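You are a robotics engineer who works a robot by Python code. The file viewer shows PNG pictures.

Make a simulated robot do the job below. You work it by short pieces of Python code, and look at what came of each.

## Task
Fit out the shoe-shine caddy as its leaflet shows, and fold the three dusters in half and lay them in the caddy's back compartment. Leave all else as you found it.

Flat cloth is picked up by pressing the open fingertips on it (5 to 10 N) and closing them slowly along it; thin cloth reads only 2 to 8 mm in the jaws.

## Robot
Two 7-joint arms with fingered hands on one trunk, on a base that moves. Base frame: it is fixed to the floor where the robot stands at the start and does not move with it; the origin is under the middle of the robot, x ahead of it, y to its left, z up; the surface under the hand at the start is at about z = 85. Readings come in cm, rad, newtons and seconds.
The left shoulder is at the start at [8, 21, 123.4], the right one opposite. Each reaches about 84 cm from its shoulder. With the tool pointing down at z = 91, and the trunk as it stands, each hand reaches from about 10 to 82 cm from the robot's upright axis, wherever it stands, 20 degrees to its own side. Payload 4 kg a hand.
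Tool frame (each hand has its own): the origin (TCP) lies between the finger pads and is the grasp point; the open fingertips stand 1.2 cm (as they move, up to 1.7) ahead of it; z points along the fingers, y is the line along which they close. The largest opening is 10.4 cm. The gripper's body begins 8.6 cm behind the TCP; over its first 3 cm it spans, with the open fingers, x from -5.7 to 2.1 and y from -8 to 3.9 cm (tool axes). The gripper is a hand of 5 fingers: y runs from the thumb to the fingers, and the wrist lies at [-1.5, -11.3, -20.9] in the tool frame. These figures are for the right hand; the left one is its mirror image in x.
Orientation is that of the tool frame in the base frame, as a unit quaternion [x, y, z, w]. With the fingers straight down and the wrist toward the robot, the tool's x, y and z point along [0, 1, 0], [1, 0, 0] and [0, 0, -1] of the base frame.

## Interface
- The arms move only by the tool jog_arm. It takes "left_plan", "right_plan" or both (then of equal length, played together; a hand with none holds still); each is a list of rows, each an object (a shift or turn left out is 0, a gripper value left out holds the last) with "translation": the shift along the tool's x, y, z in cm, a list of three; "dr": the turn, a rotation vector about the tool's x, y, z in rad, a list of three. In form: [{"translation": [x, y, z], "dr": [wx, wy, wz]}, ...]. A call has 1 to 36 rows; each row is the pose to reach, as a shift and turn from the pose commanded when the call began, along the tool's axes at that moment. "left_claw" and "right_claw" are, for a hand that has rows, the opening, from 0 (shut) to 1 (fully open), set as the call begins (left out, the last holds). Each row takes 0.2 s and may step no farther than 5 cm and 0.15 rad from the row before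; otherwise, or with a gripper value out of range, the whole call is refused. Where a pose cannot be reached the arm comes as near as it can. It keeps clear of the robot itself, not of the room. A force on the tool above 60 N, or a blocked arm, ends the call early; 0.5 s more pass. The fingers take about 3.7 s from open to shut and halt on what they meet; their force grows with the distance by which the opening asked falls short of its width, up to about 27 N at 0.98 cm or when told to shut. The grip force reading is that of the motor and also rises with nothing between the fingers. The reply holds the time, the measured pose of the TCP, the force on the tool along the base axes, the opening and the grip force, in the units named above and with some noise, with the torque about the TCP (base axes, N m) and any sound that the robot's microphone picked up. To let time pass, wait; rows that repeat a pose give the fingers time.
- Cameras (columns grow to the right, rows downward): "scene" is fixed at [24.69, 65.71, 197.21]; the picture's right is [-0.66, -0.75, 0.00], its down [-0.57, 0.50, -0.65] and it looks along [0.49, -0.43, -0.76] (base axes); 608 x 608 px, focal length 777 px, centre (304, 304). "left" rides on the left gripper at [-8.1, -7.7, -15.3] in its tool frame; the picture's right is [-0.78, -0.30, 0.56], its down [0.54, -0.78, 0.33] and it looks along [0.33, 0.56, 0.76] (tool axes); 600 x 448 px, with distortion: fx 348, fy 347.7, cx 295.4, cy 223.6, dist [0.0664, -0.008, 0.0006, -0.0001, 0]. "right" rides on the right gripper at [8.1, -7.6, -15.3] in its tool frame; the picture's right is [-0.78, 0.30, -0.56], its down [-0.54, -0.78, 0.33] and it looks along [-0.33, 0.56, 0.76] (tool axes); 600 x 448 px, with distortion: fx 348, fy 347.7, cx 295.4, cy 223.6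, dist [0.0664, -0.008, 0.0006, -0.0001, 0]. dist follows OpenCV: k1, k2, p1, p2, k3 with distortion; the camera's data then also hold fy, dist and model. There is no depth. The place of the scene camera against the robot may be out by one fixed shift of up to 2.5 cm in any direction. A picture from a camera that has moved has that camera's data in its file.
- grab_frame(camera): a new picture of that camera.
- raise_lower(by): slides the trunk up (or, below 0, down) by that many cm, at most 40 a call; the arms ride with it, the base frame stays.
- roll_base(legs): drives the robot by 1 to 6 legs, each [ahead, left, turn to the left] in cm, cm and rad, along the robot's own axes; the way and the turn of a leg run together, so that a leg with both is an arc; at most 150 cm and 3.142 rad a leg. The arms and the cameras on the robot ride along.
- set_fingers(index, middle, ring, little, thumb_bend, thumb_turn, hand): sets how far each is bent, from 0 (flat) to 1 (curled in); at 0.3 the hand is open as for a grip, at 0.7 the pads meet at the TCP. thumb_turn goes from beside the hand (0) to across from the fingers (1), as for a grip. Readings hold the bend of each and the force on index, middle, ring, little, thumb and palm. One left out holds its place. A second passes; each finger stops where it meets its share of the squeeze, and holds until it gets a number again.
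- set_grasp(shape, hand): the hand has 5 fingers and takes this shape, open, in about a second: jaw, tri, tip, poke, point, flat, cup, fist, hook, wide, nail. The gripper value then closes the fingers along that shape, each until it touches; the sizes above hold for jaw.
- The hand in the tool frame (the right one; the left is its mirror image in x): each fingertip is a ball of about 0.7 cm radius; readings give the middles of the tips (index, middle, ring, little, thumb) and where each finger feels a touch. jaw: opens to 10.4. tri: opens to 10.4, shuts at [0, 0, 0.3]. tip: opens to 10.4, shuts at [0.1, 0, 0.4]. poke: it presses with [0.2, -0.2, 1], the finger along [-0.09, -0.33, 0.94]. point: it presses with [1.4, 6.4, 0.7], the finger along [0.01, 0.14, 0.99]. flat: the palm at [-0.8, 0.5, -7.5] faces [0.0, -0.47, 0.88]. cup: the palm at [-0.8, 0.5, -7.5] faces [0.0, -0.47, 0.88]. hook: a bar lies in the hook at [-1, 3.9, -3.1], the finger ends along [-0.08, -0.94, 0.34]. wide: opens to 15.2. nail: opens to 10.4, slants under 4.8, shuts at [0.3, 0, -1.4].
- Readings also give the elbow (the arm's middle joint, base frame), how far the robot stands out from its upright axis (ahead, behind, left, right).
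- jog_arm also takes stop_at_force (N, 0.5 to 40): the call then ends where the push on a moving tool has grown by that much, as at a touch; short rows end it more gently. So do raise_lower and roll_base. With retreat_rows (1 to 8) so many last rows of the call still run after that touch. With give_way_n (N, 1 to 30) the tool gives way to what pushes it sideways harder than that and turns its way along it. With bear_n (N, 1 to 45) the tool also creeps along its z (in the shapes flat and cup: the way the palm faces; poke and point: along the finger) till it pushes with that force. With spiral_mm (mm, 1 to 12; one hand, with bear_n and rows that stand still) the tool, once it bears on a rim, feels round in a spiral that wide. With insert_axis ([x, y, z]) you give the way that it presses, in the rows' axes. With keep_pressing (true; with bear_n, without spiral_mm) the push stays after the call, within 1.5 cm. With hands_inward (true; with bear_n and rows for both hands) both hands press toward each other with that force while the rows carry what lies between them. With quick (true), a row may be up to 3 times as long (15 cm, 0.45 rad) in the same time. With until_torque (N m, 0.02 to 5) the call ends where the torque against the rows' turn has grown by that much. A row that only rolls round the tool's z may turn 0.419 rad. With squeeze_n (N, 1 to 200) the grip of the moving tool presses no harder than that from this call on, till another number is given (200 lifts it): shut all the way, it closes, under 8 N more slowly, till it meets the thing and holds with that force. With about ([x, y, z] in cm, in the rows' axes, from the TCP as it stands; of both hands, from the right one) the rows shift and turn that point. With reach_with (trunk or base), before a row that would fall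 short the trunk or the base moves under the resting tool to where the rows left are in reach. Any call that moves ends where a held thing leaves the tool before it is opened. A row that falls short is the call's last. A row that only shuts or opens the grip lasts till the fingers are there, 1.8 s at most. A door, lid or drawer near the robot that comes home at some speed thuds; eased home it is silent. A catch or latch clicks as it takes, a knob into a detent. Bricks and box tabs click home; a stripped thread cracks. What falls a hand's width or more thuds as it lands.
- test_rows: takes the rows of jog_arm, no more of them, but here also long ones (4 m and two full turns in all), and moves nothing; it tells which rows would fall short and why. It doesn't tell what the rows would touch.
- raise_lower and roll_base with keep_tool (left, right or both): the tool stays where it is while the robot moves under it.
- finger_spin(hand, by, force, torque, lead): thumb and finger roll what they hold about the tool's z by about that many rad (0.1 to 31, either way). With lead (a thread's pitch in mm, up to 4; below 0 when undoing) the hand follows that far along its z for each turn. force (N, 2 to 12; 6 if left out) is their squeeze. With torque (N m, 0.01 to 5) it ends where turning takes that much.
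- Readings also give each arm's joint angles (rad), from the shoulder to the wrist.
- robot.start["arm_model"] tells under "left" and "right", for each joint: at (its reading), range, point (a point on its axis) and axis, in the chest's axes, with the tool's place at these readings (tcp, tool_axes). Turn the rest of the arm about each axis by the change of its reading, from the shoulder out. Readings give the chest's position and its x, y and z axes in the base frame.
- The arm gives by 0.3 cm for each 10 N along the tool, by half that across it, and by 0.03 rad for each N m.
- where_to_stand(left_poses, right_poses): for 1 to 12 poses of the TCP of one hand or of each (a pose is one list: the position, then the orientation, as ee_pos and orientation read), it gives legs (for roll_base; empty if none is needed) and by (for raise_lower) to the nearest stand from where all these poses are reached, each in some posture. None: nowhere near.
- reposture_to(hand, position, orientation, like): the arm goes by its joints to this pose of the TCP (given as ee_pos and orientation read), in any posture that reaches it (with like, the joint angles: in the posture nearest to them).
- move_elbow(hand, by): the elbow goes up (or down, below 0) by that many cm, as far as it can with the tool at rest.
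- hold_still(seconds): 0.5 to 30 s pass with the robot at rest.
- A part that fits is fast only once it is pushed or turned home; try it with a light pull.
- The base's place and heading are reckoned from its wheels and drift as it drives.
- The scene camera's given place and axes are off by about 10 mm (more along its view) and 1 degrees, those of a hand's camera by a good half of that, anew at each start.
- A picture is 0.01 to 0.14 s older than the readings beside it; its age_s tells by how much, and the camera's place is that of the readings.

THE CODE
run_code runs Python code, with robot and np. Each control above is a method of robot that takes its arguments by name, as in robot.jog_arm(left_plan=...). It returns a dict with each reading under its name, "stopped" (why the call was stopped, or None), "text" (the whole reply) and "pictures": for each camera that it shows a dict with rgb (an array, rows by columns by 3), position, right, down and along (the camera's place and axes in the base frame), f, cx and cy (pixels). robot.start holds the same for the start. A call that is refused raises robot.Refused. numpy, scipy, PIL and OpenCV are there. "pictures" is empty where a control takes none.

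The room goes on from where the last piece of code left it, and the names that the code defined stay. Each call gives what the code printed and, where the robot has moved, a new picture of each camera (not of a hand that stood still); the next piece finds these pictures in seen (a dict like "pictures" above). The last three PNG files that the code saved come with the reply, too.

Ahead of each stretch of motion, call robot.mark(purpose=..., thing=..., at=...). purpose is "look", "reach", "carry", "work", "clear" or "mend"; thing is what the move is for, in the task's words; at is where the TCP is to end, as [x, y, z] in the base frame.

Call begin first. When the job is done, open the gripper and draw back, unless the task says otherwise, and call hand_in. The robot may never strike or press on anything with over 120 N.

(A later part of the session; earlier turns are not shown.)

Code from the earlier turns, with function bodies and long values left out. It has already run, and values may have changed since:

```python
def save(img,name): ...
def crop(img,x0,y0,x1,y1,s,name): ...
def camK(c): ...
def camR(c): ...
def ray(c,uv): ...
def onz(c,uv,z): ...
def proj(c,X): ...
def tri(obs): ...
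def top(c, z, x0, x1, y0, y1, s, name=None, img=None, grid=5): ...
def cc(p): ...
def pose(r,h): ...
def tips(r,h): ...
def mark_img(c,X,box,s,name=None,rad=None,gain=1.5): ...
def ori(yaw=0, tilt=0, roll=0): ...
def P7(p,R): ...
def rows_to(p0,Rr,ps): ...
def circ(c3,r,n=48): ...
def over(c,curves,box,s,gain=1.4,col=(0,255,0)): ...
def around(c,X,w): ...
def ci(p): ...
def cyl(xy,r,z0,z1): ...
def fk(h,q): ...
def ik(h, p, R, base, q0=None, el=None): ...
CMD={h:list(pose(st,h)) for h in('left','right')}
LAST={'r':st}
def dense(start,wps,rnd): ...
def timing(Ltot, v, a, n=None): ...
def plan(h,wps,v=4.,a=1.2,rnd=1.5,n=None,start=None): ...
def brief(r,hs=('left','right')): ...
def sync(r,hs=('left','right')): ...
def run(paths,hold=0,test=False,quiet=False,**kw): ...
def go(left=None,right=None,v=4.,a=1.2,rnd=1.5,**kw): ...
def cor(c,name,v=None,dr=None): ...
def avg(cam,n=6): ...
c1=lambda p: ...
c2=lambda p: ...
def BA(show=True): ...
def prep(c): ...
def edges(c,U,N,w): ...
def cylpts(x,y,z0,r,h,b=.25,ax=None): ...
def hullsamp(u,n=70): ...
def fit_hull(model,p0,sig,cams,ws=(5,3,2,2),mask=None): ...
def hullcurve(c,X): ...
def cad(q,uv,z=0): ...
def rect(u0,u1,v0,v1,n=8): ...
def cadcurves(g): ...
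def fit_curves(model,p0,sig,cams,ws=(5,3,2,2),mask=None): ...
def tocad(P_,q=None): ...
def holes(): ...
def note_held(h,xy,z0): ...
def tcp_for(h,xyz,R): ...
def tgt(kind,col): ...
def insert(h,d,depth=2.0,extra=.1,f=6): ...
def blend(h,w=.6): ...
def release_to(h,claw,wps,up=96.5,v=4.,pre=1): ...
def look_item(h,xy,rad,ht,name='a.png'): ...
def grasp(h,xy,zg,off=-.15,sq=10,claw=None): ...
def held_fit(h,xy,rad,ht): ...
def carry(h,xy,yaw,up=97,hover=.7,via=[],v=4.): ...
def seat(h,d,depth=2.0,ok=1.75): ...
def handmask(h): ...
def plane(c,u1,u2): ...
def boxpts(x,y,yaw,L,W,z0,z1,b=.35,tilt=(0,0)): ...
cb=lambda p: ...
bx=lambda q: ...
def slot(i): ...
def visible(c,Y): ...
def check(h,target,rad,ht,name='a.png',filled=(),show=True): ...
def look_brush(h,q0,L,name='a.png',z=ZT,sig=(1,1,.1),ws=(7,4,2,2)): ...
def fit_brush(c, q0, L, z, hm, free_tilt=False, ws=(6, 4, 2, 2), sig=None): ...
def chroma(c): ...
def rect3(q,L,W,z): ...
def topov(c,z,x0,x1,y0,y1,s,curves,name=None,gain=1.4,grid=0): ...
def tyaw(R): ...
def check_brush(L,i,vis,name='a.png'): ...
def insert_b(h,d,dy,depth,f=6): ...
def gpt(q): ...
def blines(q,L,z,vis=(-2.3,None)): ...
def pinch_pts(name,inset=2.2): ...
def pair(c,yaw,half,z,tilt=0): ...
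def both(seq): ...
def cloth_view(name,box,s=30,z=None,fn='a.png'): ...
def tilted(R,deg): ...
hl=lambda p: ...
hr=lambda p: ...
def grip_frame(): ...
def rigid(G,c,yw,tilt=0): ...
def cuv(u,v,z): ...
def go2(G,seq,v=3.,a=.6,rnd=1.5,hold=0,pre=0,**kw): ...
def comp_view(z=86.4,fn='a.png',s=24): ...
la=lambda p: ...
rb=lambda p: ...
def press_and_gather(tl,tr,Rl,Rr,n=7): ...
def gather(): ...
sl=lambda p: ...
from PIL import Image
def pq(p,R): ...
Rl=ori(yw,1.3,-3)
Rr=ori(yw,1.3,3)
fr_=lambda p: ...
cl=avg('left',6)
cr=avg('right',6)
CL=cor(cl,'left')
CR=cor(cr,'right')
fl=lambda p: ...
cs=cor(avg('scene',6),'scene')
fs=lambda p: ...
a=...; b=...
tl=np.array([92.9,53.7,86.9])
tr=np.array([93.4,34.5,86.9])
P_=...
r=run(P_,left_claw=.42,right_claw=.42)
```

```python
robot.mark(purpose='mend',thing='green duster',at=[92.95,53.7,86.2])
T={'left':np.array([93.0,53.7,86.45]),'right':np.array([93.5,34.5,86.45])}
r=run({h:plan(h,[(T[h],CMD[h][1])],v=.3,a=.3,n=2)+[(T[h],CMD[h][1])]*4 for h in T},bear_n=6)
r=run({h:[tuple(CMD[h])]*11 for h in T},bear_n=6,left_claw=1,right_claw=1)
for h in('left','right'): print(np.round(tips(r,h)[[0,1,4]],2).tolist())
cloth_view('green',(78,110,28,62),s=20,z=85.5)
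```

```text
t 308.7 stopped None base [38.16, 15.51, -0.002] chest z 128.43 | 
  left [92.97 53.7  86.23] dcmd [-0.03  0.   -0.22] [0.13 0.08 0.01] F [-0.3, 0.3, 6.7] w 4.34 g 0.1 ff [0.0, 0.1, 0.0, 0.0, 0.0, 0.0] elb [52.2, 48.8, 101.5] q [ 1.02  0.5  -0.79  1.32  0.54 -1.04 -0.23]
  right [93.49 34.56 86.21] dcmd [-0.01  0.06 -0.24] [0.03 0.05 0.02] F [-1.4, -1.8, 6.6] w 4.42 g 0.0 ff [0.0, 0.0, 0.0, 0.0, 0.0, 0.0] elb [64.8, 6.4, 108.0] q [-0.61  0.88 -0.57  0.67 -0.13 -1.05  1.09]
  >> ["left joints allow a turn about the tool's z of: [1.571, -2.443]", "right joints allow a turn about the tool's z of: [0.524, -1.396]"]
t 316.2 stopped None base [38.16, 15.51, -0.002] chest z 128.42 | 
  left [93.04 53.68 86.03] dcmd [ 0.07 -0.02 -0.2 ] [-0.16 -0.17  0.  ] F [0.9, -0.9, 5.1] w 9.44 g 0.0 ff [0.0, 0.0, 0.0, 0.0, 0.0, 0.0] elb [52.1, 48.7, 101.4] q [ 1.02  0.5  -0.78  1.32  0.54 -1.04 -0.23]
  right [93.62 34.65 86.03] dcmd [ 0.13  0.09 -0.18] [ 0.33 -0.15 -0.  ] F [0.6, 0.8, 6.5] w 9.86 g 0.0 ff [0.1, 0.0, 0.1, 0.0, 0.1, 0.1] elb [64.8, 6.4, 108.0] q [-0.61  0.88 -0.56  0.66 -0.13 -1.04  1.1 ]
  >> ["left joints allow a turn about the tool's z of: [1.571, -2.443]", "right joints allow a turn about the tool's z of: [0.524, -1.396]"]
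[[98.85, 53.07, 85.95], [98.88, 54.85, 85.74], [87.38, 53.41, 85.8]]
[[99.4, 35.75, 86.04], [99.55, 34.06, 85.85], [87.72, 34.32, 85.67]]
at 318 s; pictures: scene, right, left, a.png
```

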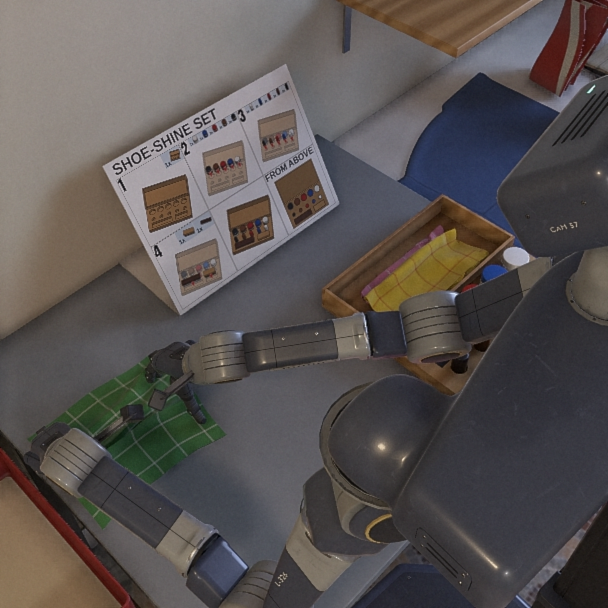

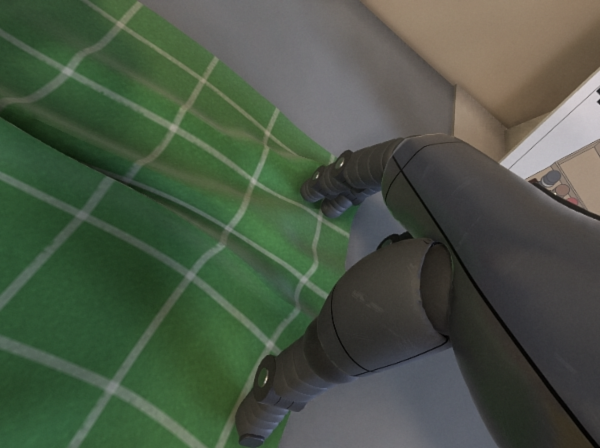

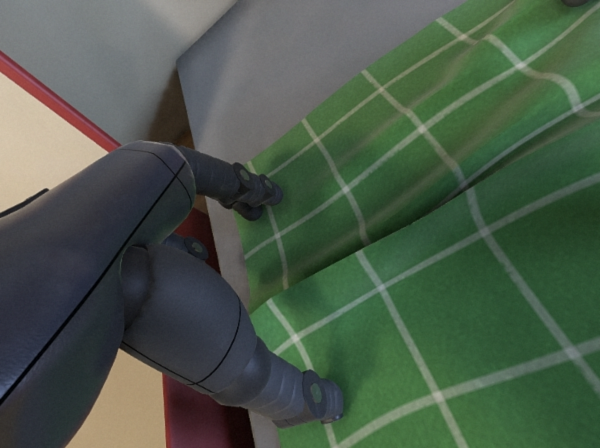

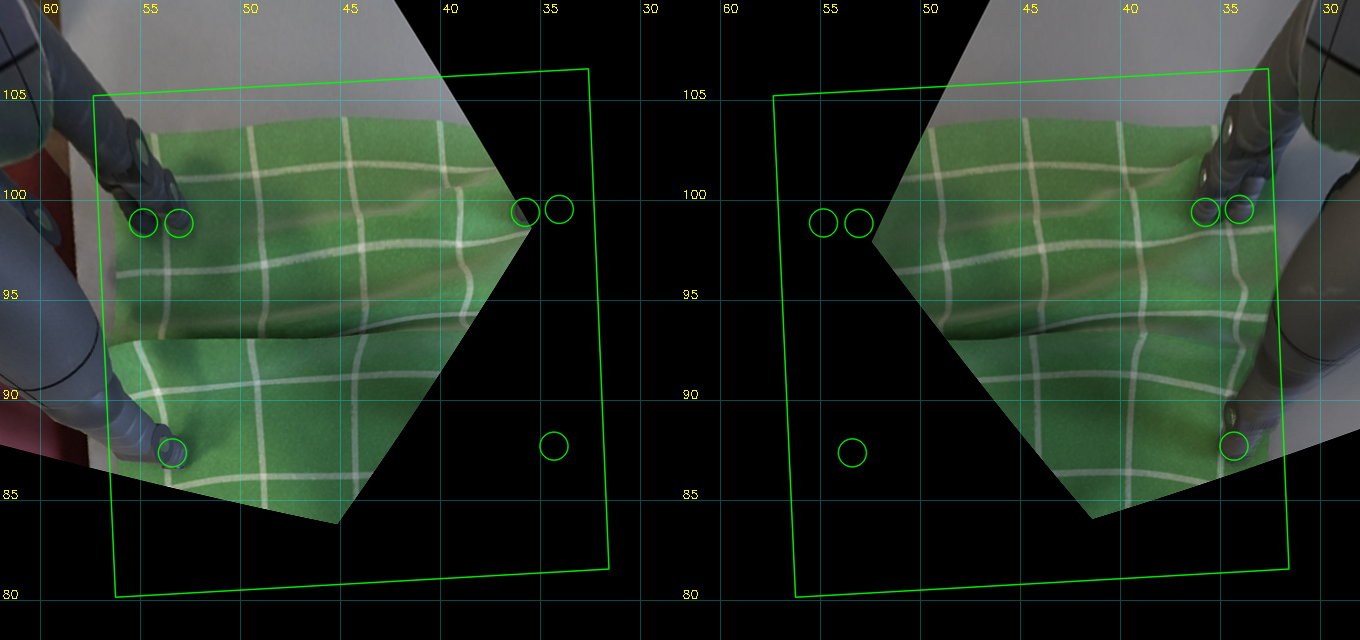

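```python
r=LAST['r'];sync(r)
robot.mark(purpose='mend',thing='green duster',at=[88.3,53.5,86.6])
P_={}
e=np.array([np.cos(np.radians(3)),np.sin(np.radians(3)),0])
for h,ro in(('left',-3),('right',3)):
    p,R=CMD[h];th=tips(r,h)[4];R2=ori(3,8,ro);p2=th+R2@R.T@(p-th)
    P_[h]=plan(h,[(p2,R2)],v=.5,a=.06,n=3)+plan(h,[(p2-4.8*e,R2)],v=.45,a=.3,n=13,start=[p2,R2])
    print(p,p2)
r=run(P_,bear_n=7)
for h in('left','right'): print(np.round(tips(r,h)[[0,1,4]],2).tolist())
cloth_view('green',(74,108,28,62),s=20,z=85.5)
c=avg('scene',4)
a=np.clip(c['rgb'][320:580,0:280]*1.4,0,255).astype(np.uint8)
Image.fromarray(a).resize((980,910),Image.BICUBIC).save('s.png')
```

```text
[93.04 53.68 86.03] [92.98 53.67 86.68]
[93.62 34.65 86.03] [93.54 34.67 86.7 ]
t 322.0 stopped None base [38.16, 15.51, -0.002] chest z 128.43 | 
  left [88.41 53.47 86.77] dcmd [0.23 0.05 0.09] [0.34 0.14 0.16] F [7.9, 2.1, 7.3] w 9.1 g 0.0 ff [0.1, 0.0, 0.1, 0.0, 0.0, 0.1] elb [47.3, 43.0, 99.0] q [ 1.21  0.26 -0.75  1.55  0.54 -1.03 -0.45]
  right [89.1  34.37 86.53] dcmd [ 0.35 -0.05 -0.17] [-0.07  0.53  0.21] F [8.5, -2.3, 10.5] w 9.69 g 0.0 ff [0.0, 0.0, 0.1, 0.0, 1.4, 0.0] elb [61.9, 3.9, 104.5] q [-0.6   0.7  -0.63  0.95 -0.3  -1.15  1.21]
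  >> ["left joints allow a turn about the tool's z of: [2.793, -3.316]", "right joints allow a turn about the tool's z of: [0.873, -2.094]"]
[[94.2, 52.87, 87.34], [94.24, 54.65, 87.15], [83.99, 53.04, 85.74]]
[[94.84, 35.51, 87.14], [95.02, 33.82, 86.88], [83.68, 34.17, 85.68]]
at 325 s; pictures: scene, right, left, a.png, s.png
```

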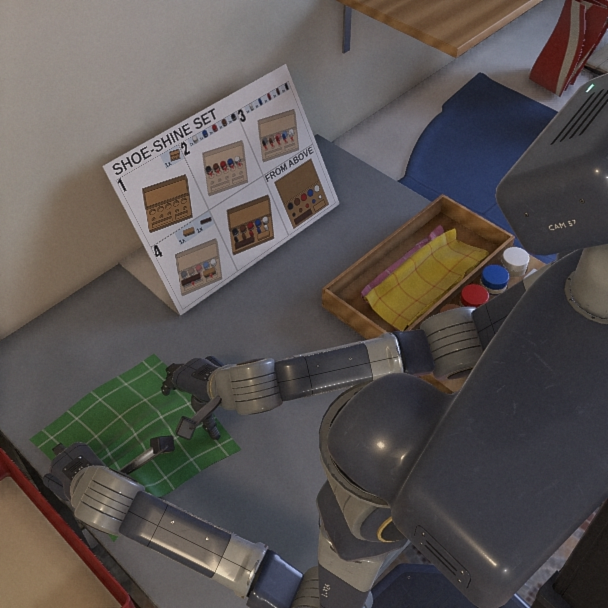

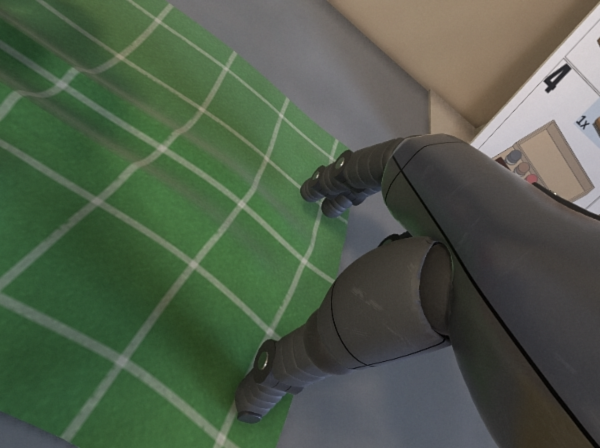

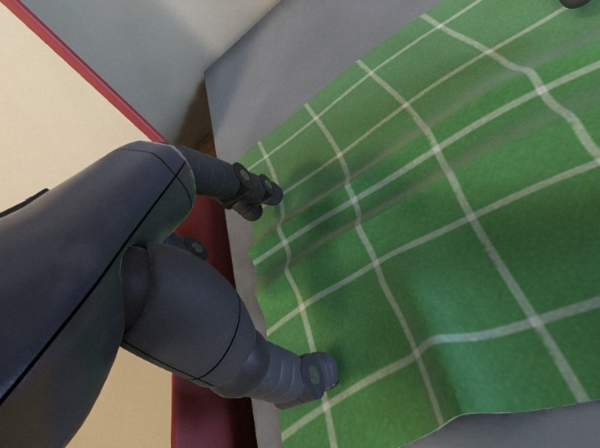

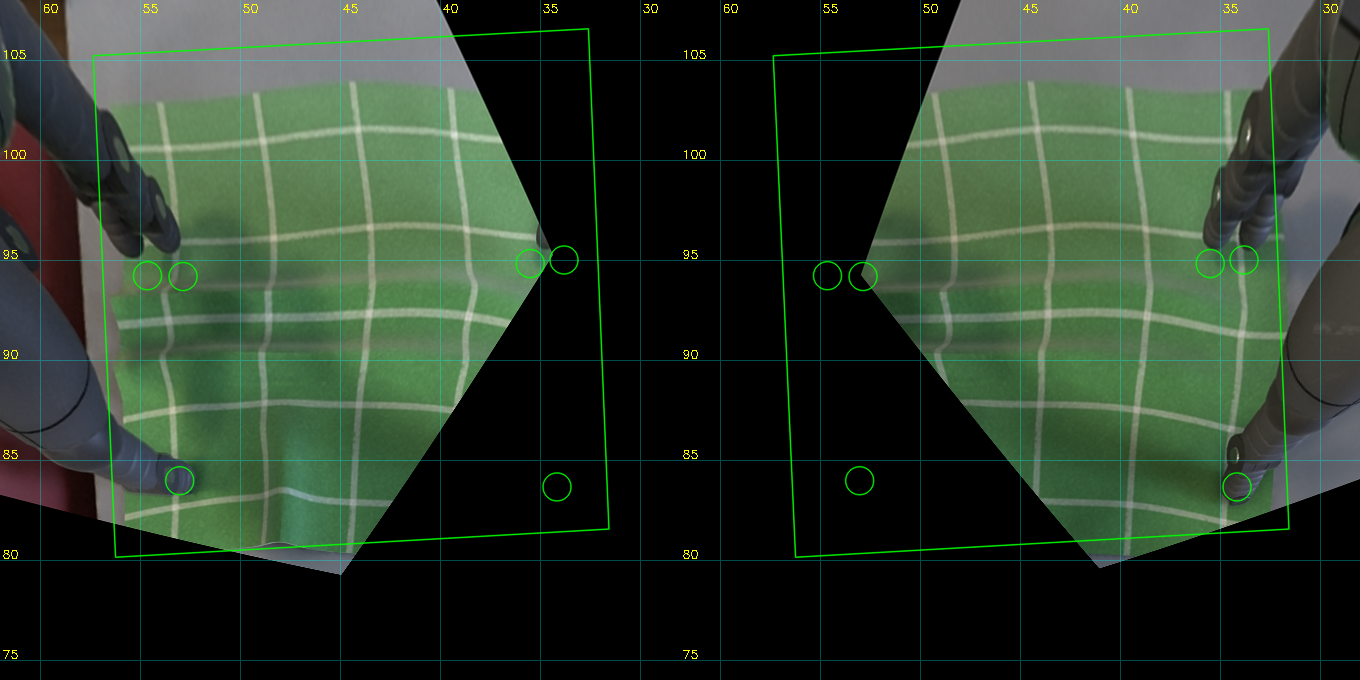

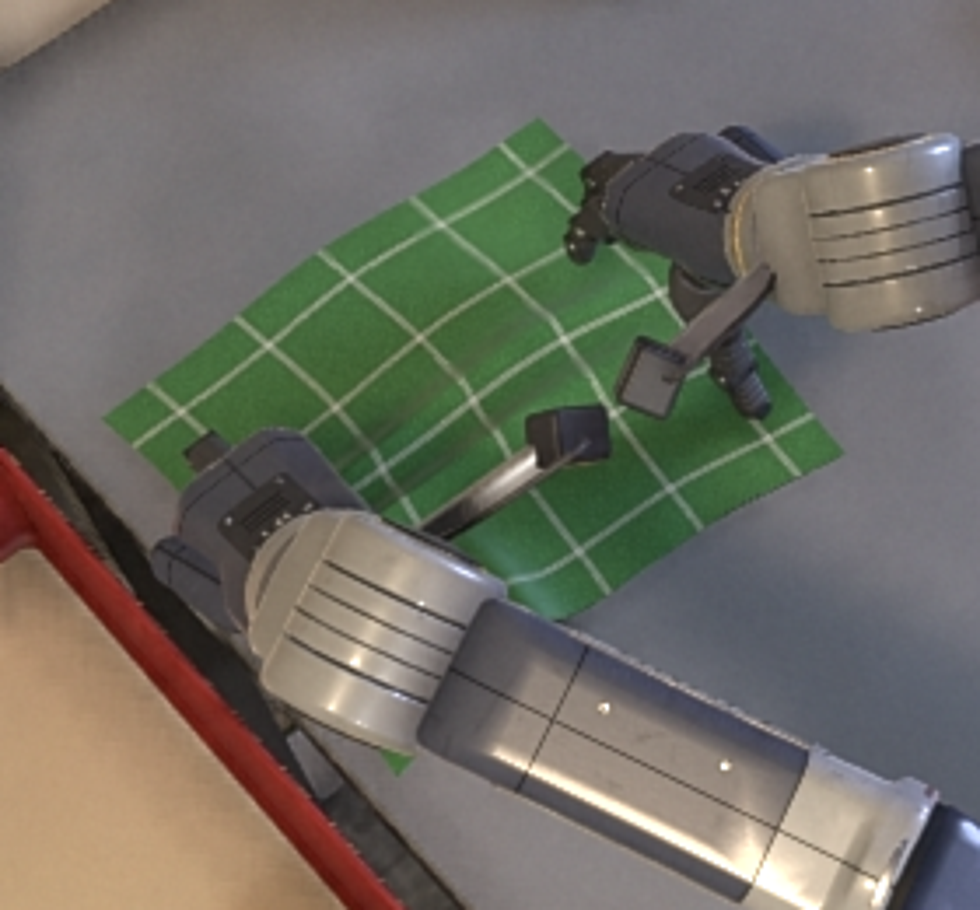

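```python
robot.mark(purpose='reach',thing='green duster',at=[91.85,53.4,86.2])
Rl=ori(1,1.3,-3);Rr=ori(0,1.3,3)
pL=CMD['left'][0];pR=CMD['right'][0]
W={'left':[(pL+[0,0,1.6],CMD['left'][1]),([91.85,53.4,88.6],Rl),([91.85,53.4,87.2],Rl)],'right':[(pR+[0,0,1.8],CMD['right'][1]),([91.4,34.5,88.6],Rr),([91.4,34.5,87.2],Rr)]}
P_={h:plan(h,W[h],v=.7,a=.3,rnd=.8,n=13) for h in W}
r=run({h:P_[h][:2] for h in W},quiet=True)
r=run({h:P_[h][2:] for h in W},left_claw=.23,right_claw=.23);blend('left');blend('right')
for h in('left','right'): print(np.round(tips(r,h)[[0,1,4]],2).tolist())
cloth_view('green',(78,106,28,60),s=22,z=85.5)
```

```text
t 329.4 stopped None base [38.16, 15.51, -0.002] chest z 128.42 | 
  left [91.63 53.33 86.69] dcmd [-0.22 -0.07 -0.51] [-0.33 -0.22 -0.07] F [0.7, 1.6, 1.6] w 2.35 g 0.0 ff [0.0, 0.0, 0.0, 0.0, 0.0, 0.0] elb [51.2, 47.8, 100.9] q [ 1.05  0.46 -0.76  1.39  0.56 -1.09 -0.3 ]
  right [90.95 34.43 86.6 ] dcmd [-0.45 -0.07 -0.6 ] [-0.   -0.57  0.11] F [0.9, -2.2, 0.4] w 2.3 g 0.1 ff [0.1, 0.0, 0.0, 0.0, 0.0, 0.0] elb [63.5, 5.7, 106.4] q [-0.62  0.81 -0.56  0.81 -0.19 -1.16  1.17]
  >> ["left joints allow a turn about the tool's z of: [1.745, -2.793]", "right joints allow a turn about the tool's z of: [0.524, -1.745]"]
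[[93.52, 52.5, 86.35], [93.56, 54.17, 86.29], [89.71, 53.21, 86.3]]
[[92.83, 35.25, 86.27], [92.83, 33.49, 86.25], [88.93, 34.43, 86.27]]
at 330 s; pictures: scene, right, left, a.png
```

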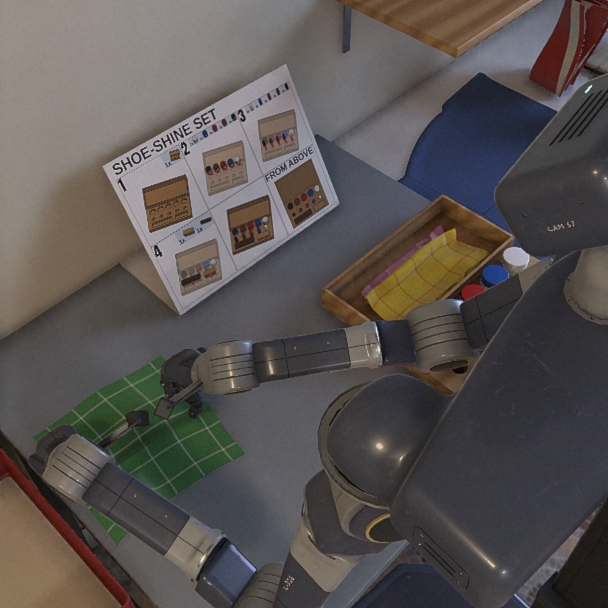

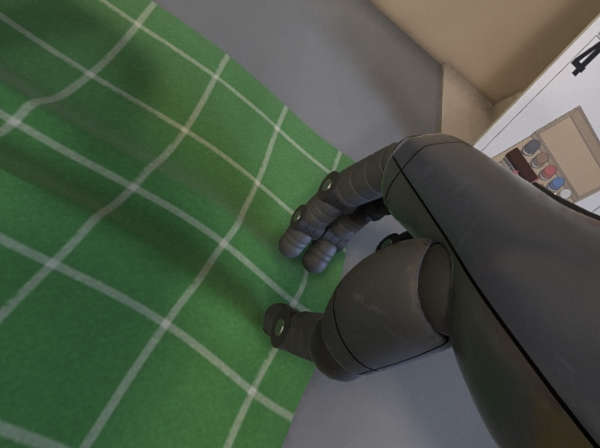

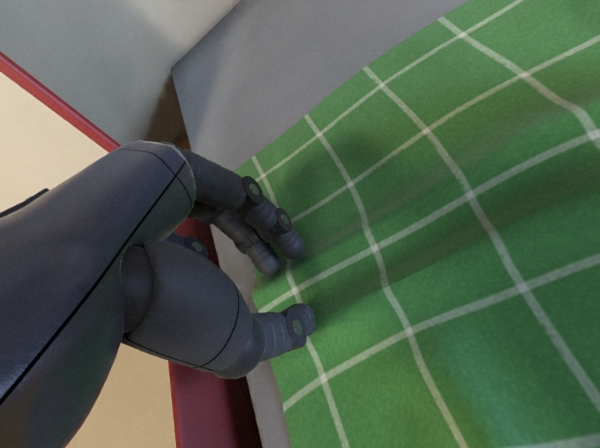

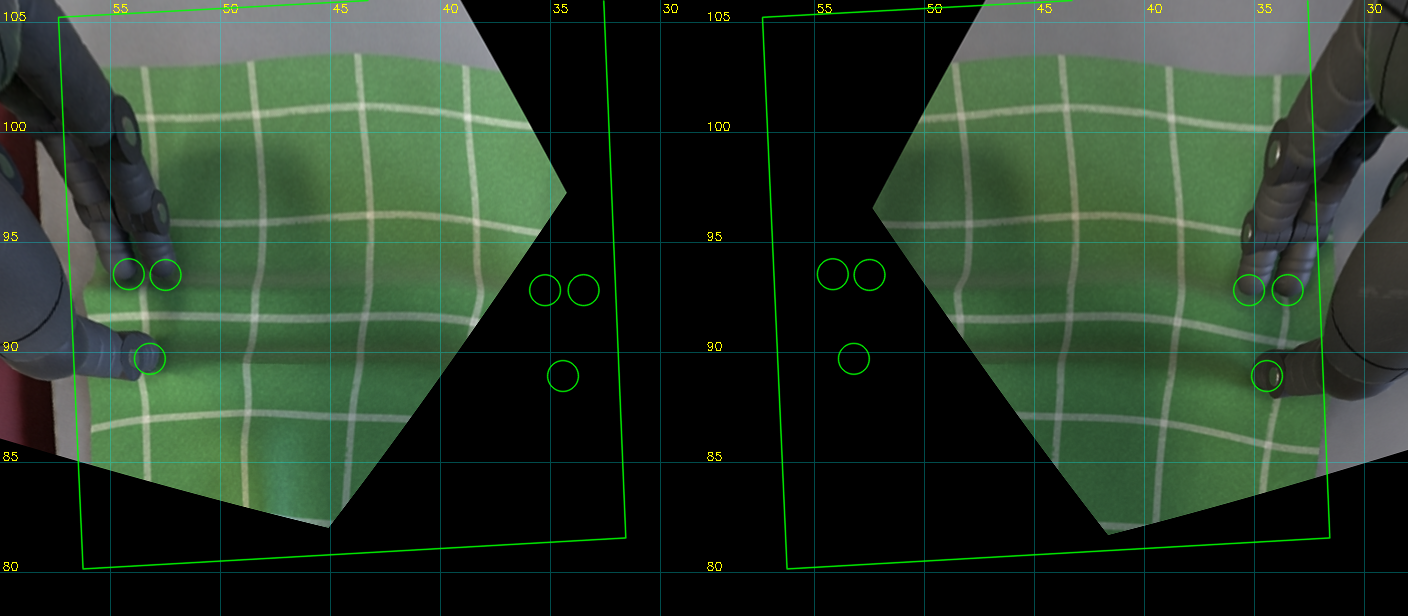

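```python
sync(LAST['r'])
T={'left':np.array([91.7,53.3,86.35]),'right':np.array([90.8,34.35,86.35])};RR={'left':Rl,'right':Rr}
r=run({h:plan(h,[(T[h],RR[h])],v=.3,a=.3,n=2)+[(T[h],RR[h])]*4 for h in T},bear_n=8)
for h in('left','right'): print(np.round(tips(r,h)[[0,1,4]],2).tolist())
r=run({h:[tuple(CMD[h])]*5 for h in T},bear_n=7,left_claw=0,right_claw=0,squeeze_n=15)
for h in('left','right'): print(np.round(tips(r,h)[[0,1,4]],2).tolist())
cloth_view('green',(78,106,28,60),s=22,z=85.6)
```

```text
t 331.2 stopped None base [38.16, 15.51, -0.002] chest z 128.43 | 
  left [91.67 53.32 86.24] dcmd [-0.03  0.02 -0.11] [0.07 0.19 0.  ] F [-1.3, 1.6, 9.5] w 2.3 g 0.0 ff [0.1, 0.0, 0.0, 0.0, 0.0, 0.0] elb [51.3, 47.8, 100.9] q [ 1.04  0.46 -0.76  1.37  0.55 -1.08 -0.3 ]
  right [90.92 34.45 86.2 ] dcmd [ 0.12  0.1  -0.15] [-0.16  0.09 -0.2 ] F [2.5, -1.9, 6.6] w 2.58 g 0.0 ff [0.0, 0.0, 0.0, 0.1, 0.0, 0.0] elb [63.6, 6.0, 106.7] q [-0.63  0.82 -0.56  0.78 -0.19 -1.15  1.17]
  >> ["left joints allow a turn about the tool's z of: [1.745, -2.618]", "right joints allow a turn about the tool's z of: [0.524, -1.745]"]
[[93.56, 52.49, 85.88], [93.59, 54.16, 85.84], [89.75, 53.2, 85.87]]
[[92.8, 35.25, 85.85], [92.8, 33.5, 85.83], [88.9, 34.46, 85.9]]
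t 334.4 stopped None base [38.16, 15.51, -0.002] chest z 128.42 | 
  left [91.79 53.16 86.23] dcmd [ 0.12 -0.16 -0.01] [ 0.   -0.49 -0.23] F [2.3, 0.3, 7.1] w 0.0 g 14.5 ff [0.0, 0.1, 0.0, 0.0, 0.0, 0.0] elb [51.3, 47.8, 100.9] q [ 1.04  0.46 -0.76  1.37  0.55 -1.07 -0.3 ]
  right [90.75 34.4  86.04] dcmd [-0.17 -0.05 -0.16] [0.08 0.24 0.01] F [-1.6, -3.4, 6.8] w 0.0 g 15.3 ff [0.0, 0.0, 0.1, 0.0, 0.0, 0.1] elb [63.5, 6.1, 106.6] q [-0.63  0.81 -0.56  0.77 -0.18 -1.15  1.17]
  >> ["left joints allow a turn about the tool's z of: [1.745, -2.618]", "right joints allow a turn about the tool's z of: [0.524, -1.745]"]
[[91.52, 52.4, 86.04], [91.98, 54.13, 85.79], [90.89, 53.11, 85.91]]
[[90.68, 35.31, 85.84], [90.29, 33.61, 85.92], [90.18, 34.51, 85.94]]
at 334 s; pictures: scene, right, left, a.png
```

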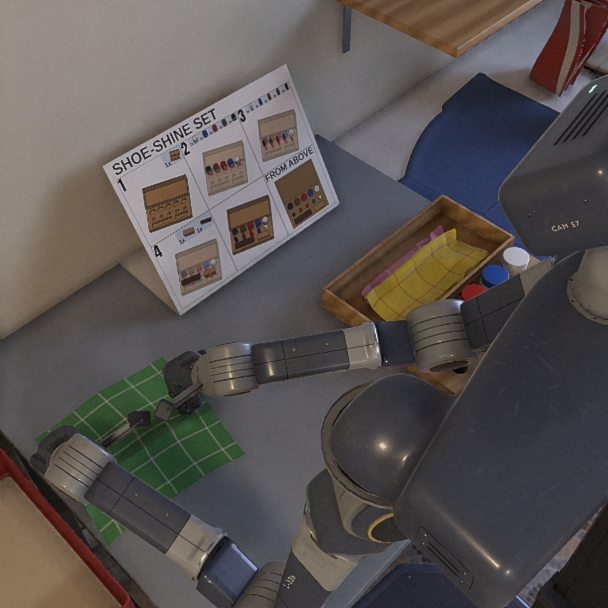

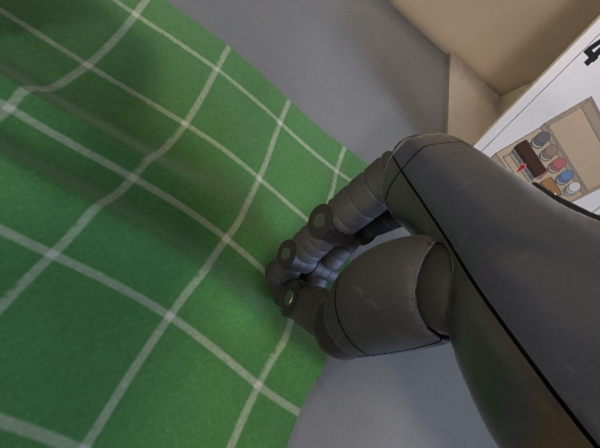

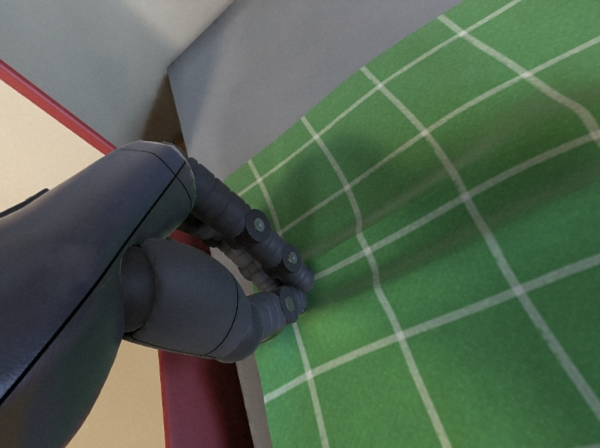

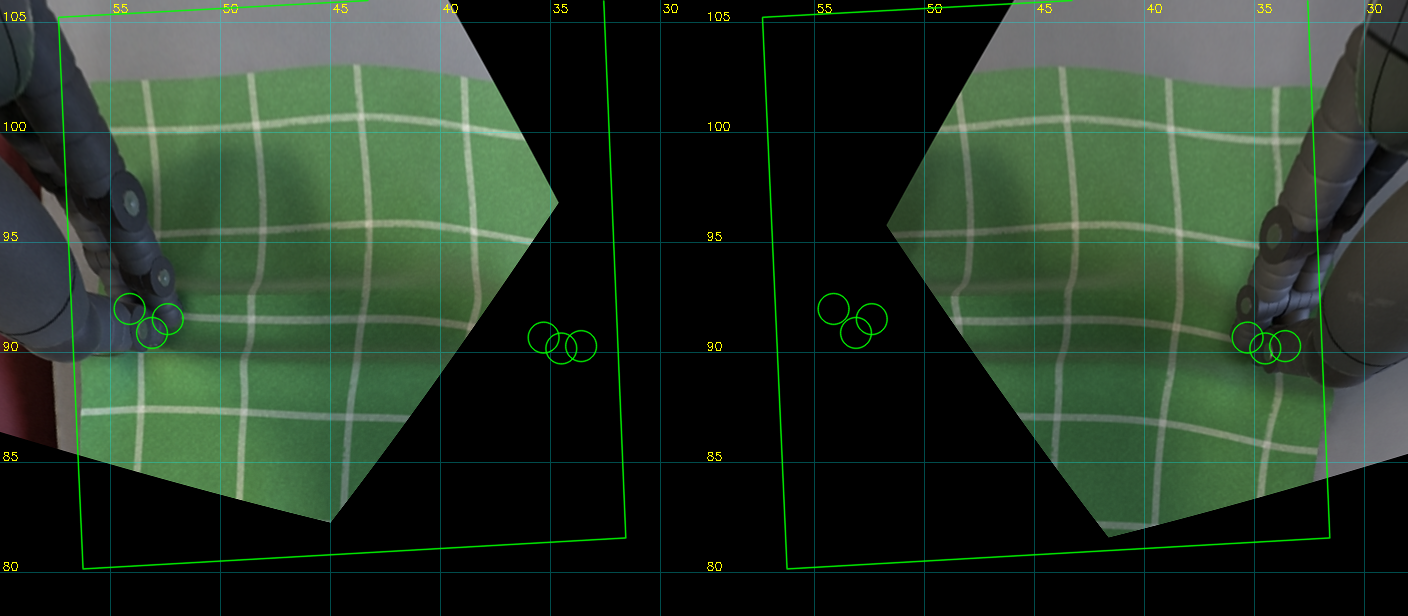

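```python
sync(LAST['r'])
robot.mark(purpose='mend',thing='green duster',at=[91.5,53.3,86.2])
T={'left':np.array([91.5,53.4,86.45]),'right':np.array([90.45,34.35,86.45])}
P_={h:plan(h,[(T[h]+[0,0,1.9],RR[h])],v=1,a=.3,n=3) for h in T}
r=run(P_,quiet=True,left_claw=0.02,right_claw=0.02)
P_={h:[tuple(CMD[h])]*4+plan(h,[(T[h],RR[h])],v=.6,a=.3,n=4) for h in T}
r=run(P_,left_claw=.385,right_claw=.385);blend('left');blend('right')
r=run({h:[tuple(CMD[h])]*6 for h in T},bear_n=8)
for h in('left','right'): print(np.round(tips(r,h)[[0,1,4]],2).tolist())
cloth_view('green',(78,106,28,60),s=22,z=85.5)
```

```text
t 338.0 stopped None base [38.16, 15.51, -0.002] chest z 128.44 | 
  left [91.42 53.47 86.24] dcmd [-0.08  0.07 -0.21] [-0.01  0.11  0.  ] F [0.8, -0.2, 2.6] w 3.86 g 0.1 ff [0.1, 0.1, 0.1, 0.0, 0.0, 0.0] elb [51.2, 47.6, 100.8] q [ 1.04  0.45 -0.75  1.38  0.55 -1.09 -0.31]
  right [90.49 34.33 86.22] dcmd [ 0.04 -0.02 -0.23] [ 0.    0.09 -0.19] F [0.3, -0.2, 4.6] w 3.95 g 0.0 ff [0.1, 0.0, 0.0, 0.0, 0.0, 0.0] elb [63.3, 5.8, 106.3] q [-0.63  0.8  -0.56  0.81 -0.19 -1.16  1.17]
  >> ["left joints allow a turn about the tool's z of: [1.745, -2.793]", "right joints allow a turn about the tool's z of: [0.698, -1.745]"]
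t 339.7 stopped None base [38.16, 15.51, -0.002] chest z 128.43 | 
  left [91.36 53.5  86.14] dcmd [-0.09  0.06 -0.18] [-0.01  0.53  0.07] F [-3.8, -0.9, 9.4] w 3.72 g 1.0 ff [0.1, 0.0, 0.0, 0.0, 0.0, 0.1] elb [51.3, 47.7, 100.9] q [ 1.04  0.46 -0.74  1.36  0.55 -1.09 -0.3 ]
  right [90.53 34.39 86.23] dcmd [ 0.06  0.05 -0.08] [ 0.   -0.13 -0.  ] F [-0.2, -1.5, 7.4] w 4.06 g 0.0 ff [0.1, 0.0, 0.1, 0.0, 0.1, 0.0] elb [63.3, 5.9, 106.4] q [-0.63  0.81 -0.55  0.79 -0.19 -1.16  1.17]
  >> ["left joints allow a turn about the tool's z of: [1.745, -2.618]", "right joints allow a turn about the tool's z of: [0.698, -1.745]"]
[[93.75, 52.61, 85.75], [93.72, 54.37, 85.8], [88.68, 53.41, 85.82]]
[[93.33, 35.33, 85.9], [93.33, 33.51, 85.87], [87.75, 34.37, 85.88]]
at 340 s; pictures: scene, right, left, a.png
```

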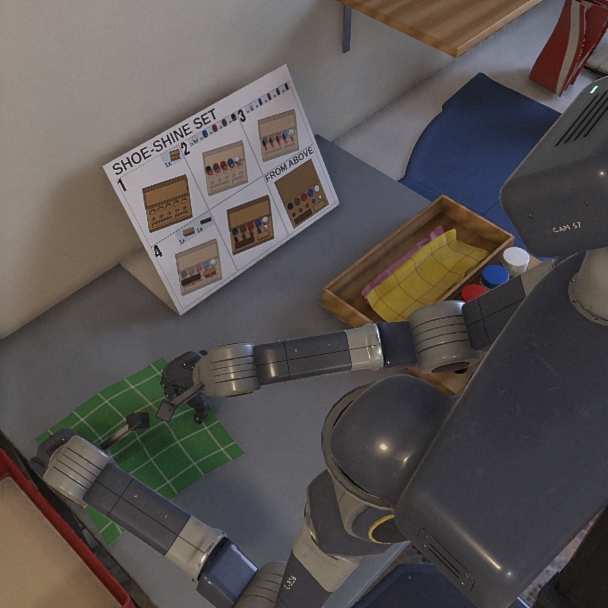

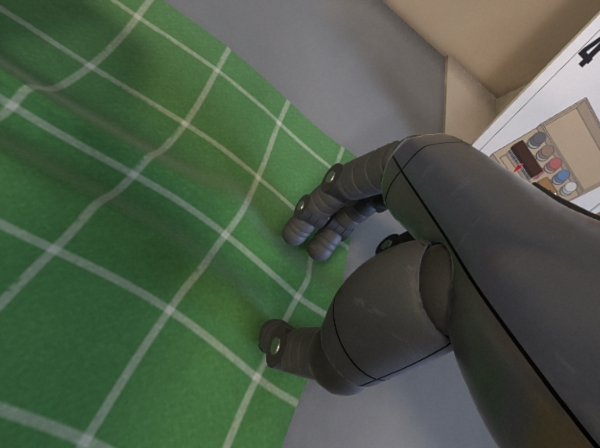

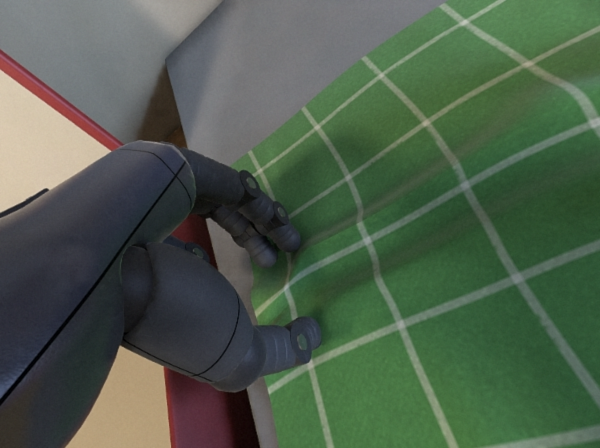

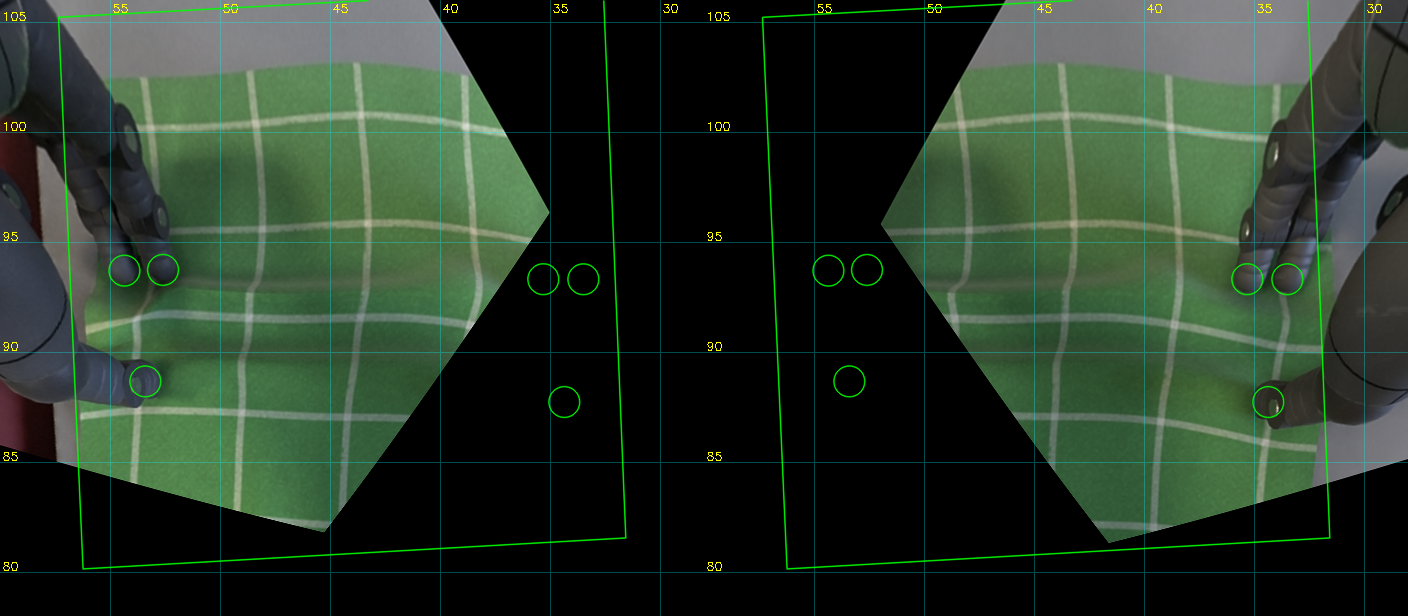

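```python
r=run({h:[tuple(CMD[h])]*8 for h in T},bear_n=7,left_claw=0,right_claw=0,squeeze_n=15)
for h in('left','right'): print(np.round(tips(r,h)[[0,1,4]],2).tolist())
cloth_view('green',(78,106,28,60),s=22,z=85.6)
```

```text
t 343.2 stopped None base [38.16, 15.51, -0.002] chest z 128.42 | 
  left [91.48 53.49 86.04] dcmd [ 0.12 -0.01 -0.1 ] [ 0.01 -0.65 -0.06] F [1.4, -0.1, 6.1] w 0.81 g 14.1 ff [0.0, 0.0, 0.0, 0.0, 0.0, 0.0] elb [51.2, 47.6, 100.8] q [ 1.04  0.45 -0.74  1.37  0.55 -1.07 -0.32]
  right [90.5  34.45 86.22] dcmd [-0.03  0.06 -0.01] [ 0.24 -0.25  0.24] F [-1.9, -1.1, 7.6] w 0.0 g 15.0 ff [0.1, 0.1, 0.0, 0.0, 0.0, 0.1] elb [63.3, 5.79, 106.3] q [-0.63  0.8  -0.56  0.8  -0.2  -1.15  1.17]
  >> ["left joints allow a turn about the tool's z of: [1.745, -2.618]", "right joints allow a turn about the tool's z of: [0.698, -1.745]"]
[[92.62, 52.7, 85.71], [92.26, 54.28, 85.86], [91.22, 53.21, 86.1]]
[[89.89, 35.23, 86.16], [90.32, 33.67, 85.91], [89.02, 34.55, 85.88]]
at 343 s; pictures: scene, right, left, a.png
```

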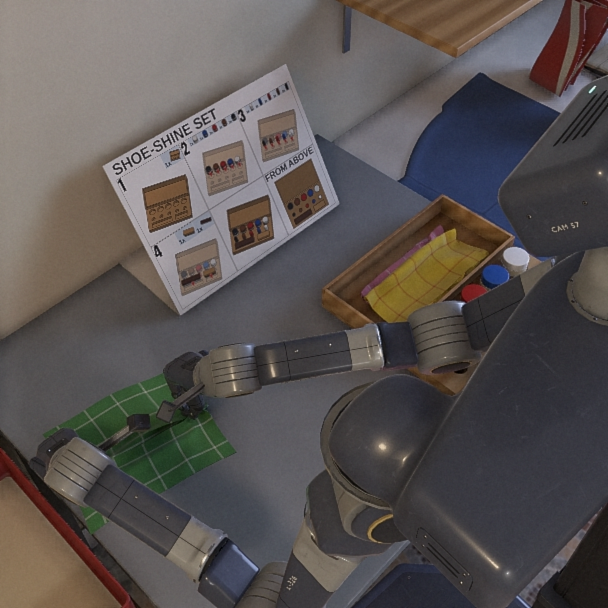

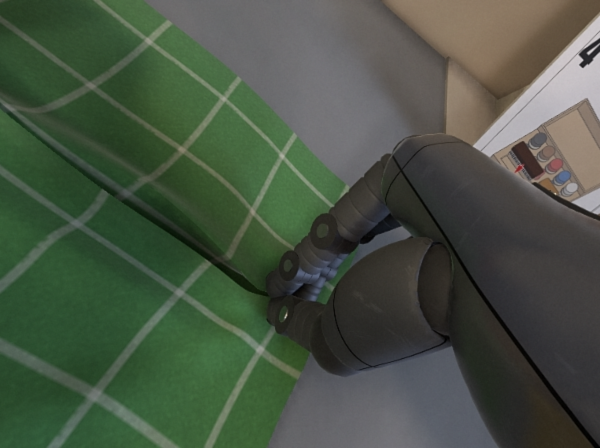

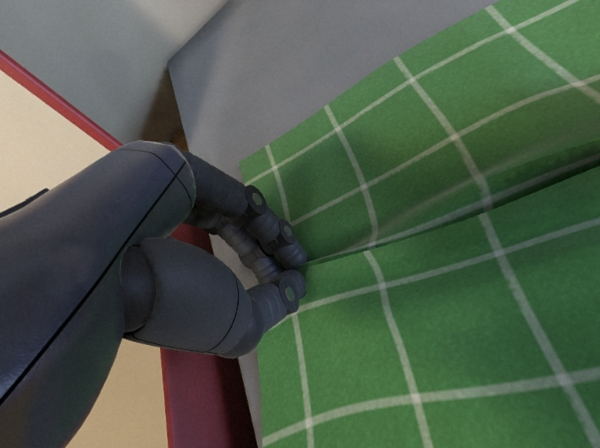

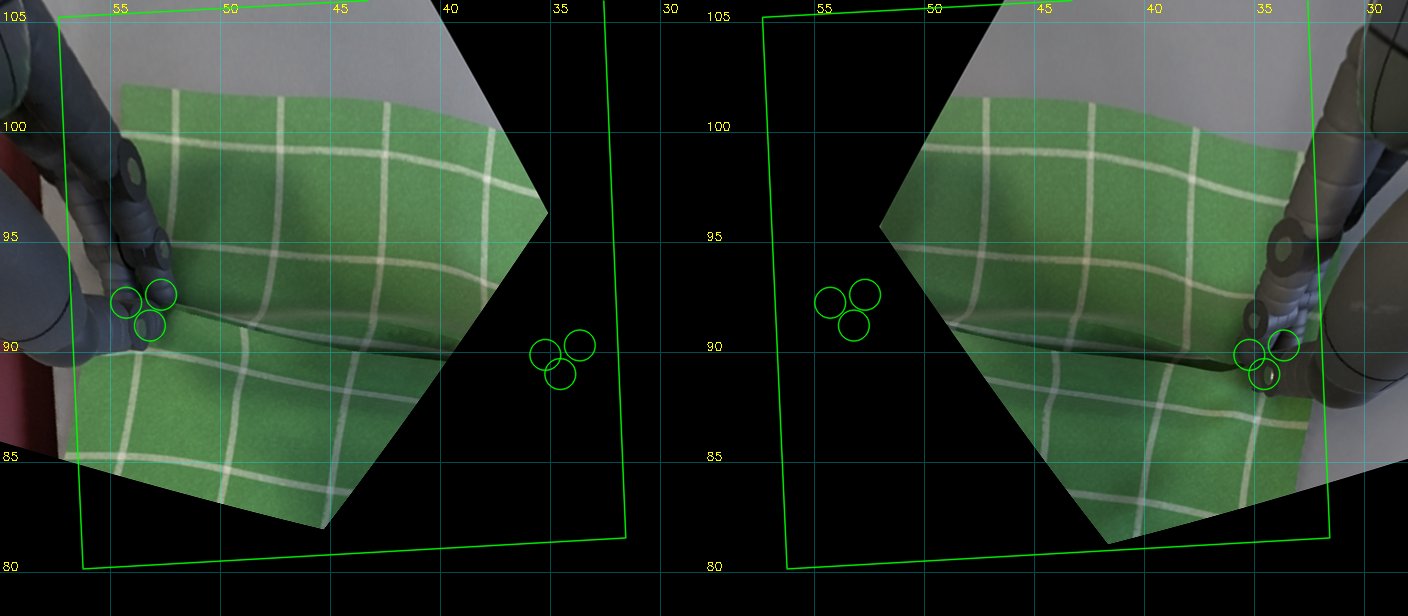

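```python
cl=avg('left',6);cr=avg('right',6)
a=np.clip(cl['rgb'][100:400,220:600]*1.5,0,255).astype(np.uint8);b=np.clip(cr['rgb'][80:400,0:380]*1.9,0,255).astype(np.uint8)
Image.fromarray(a).resize((380*3,300*3),Image.BICUBIC).save('l.png');Image.fromarray(b).resize((380*3,320*3),Image.BICUBIC).save('r.png')
c=avg('scene',6)
a=np.clip(c['rgb'][350:540,40:250]*1.5,0,255).astype(np.uint8)
Image.fromarray(a).resize((1050,950),Image.BICUBIC).save('s.png')
```

```text
at 343 s; pictures: l.png, r.png, s.png
```

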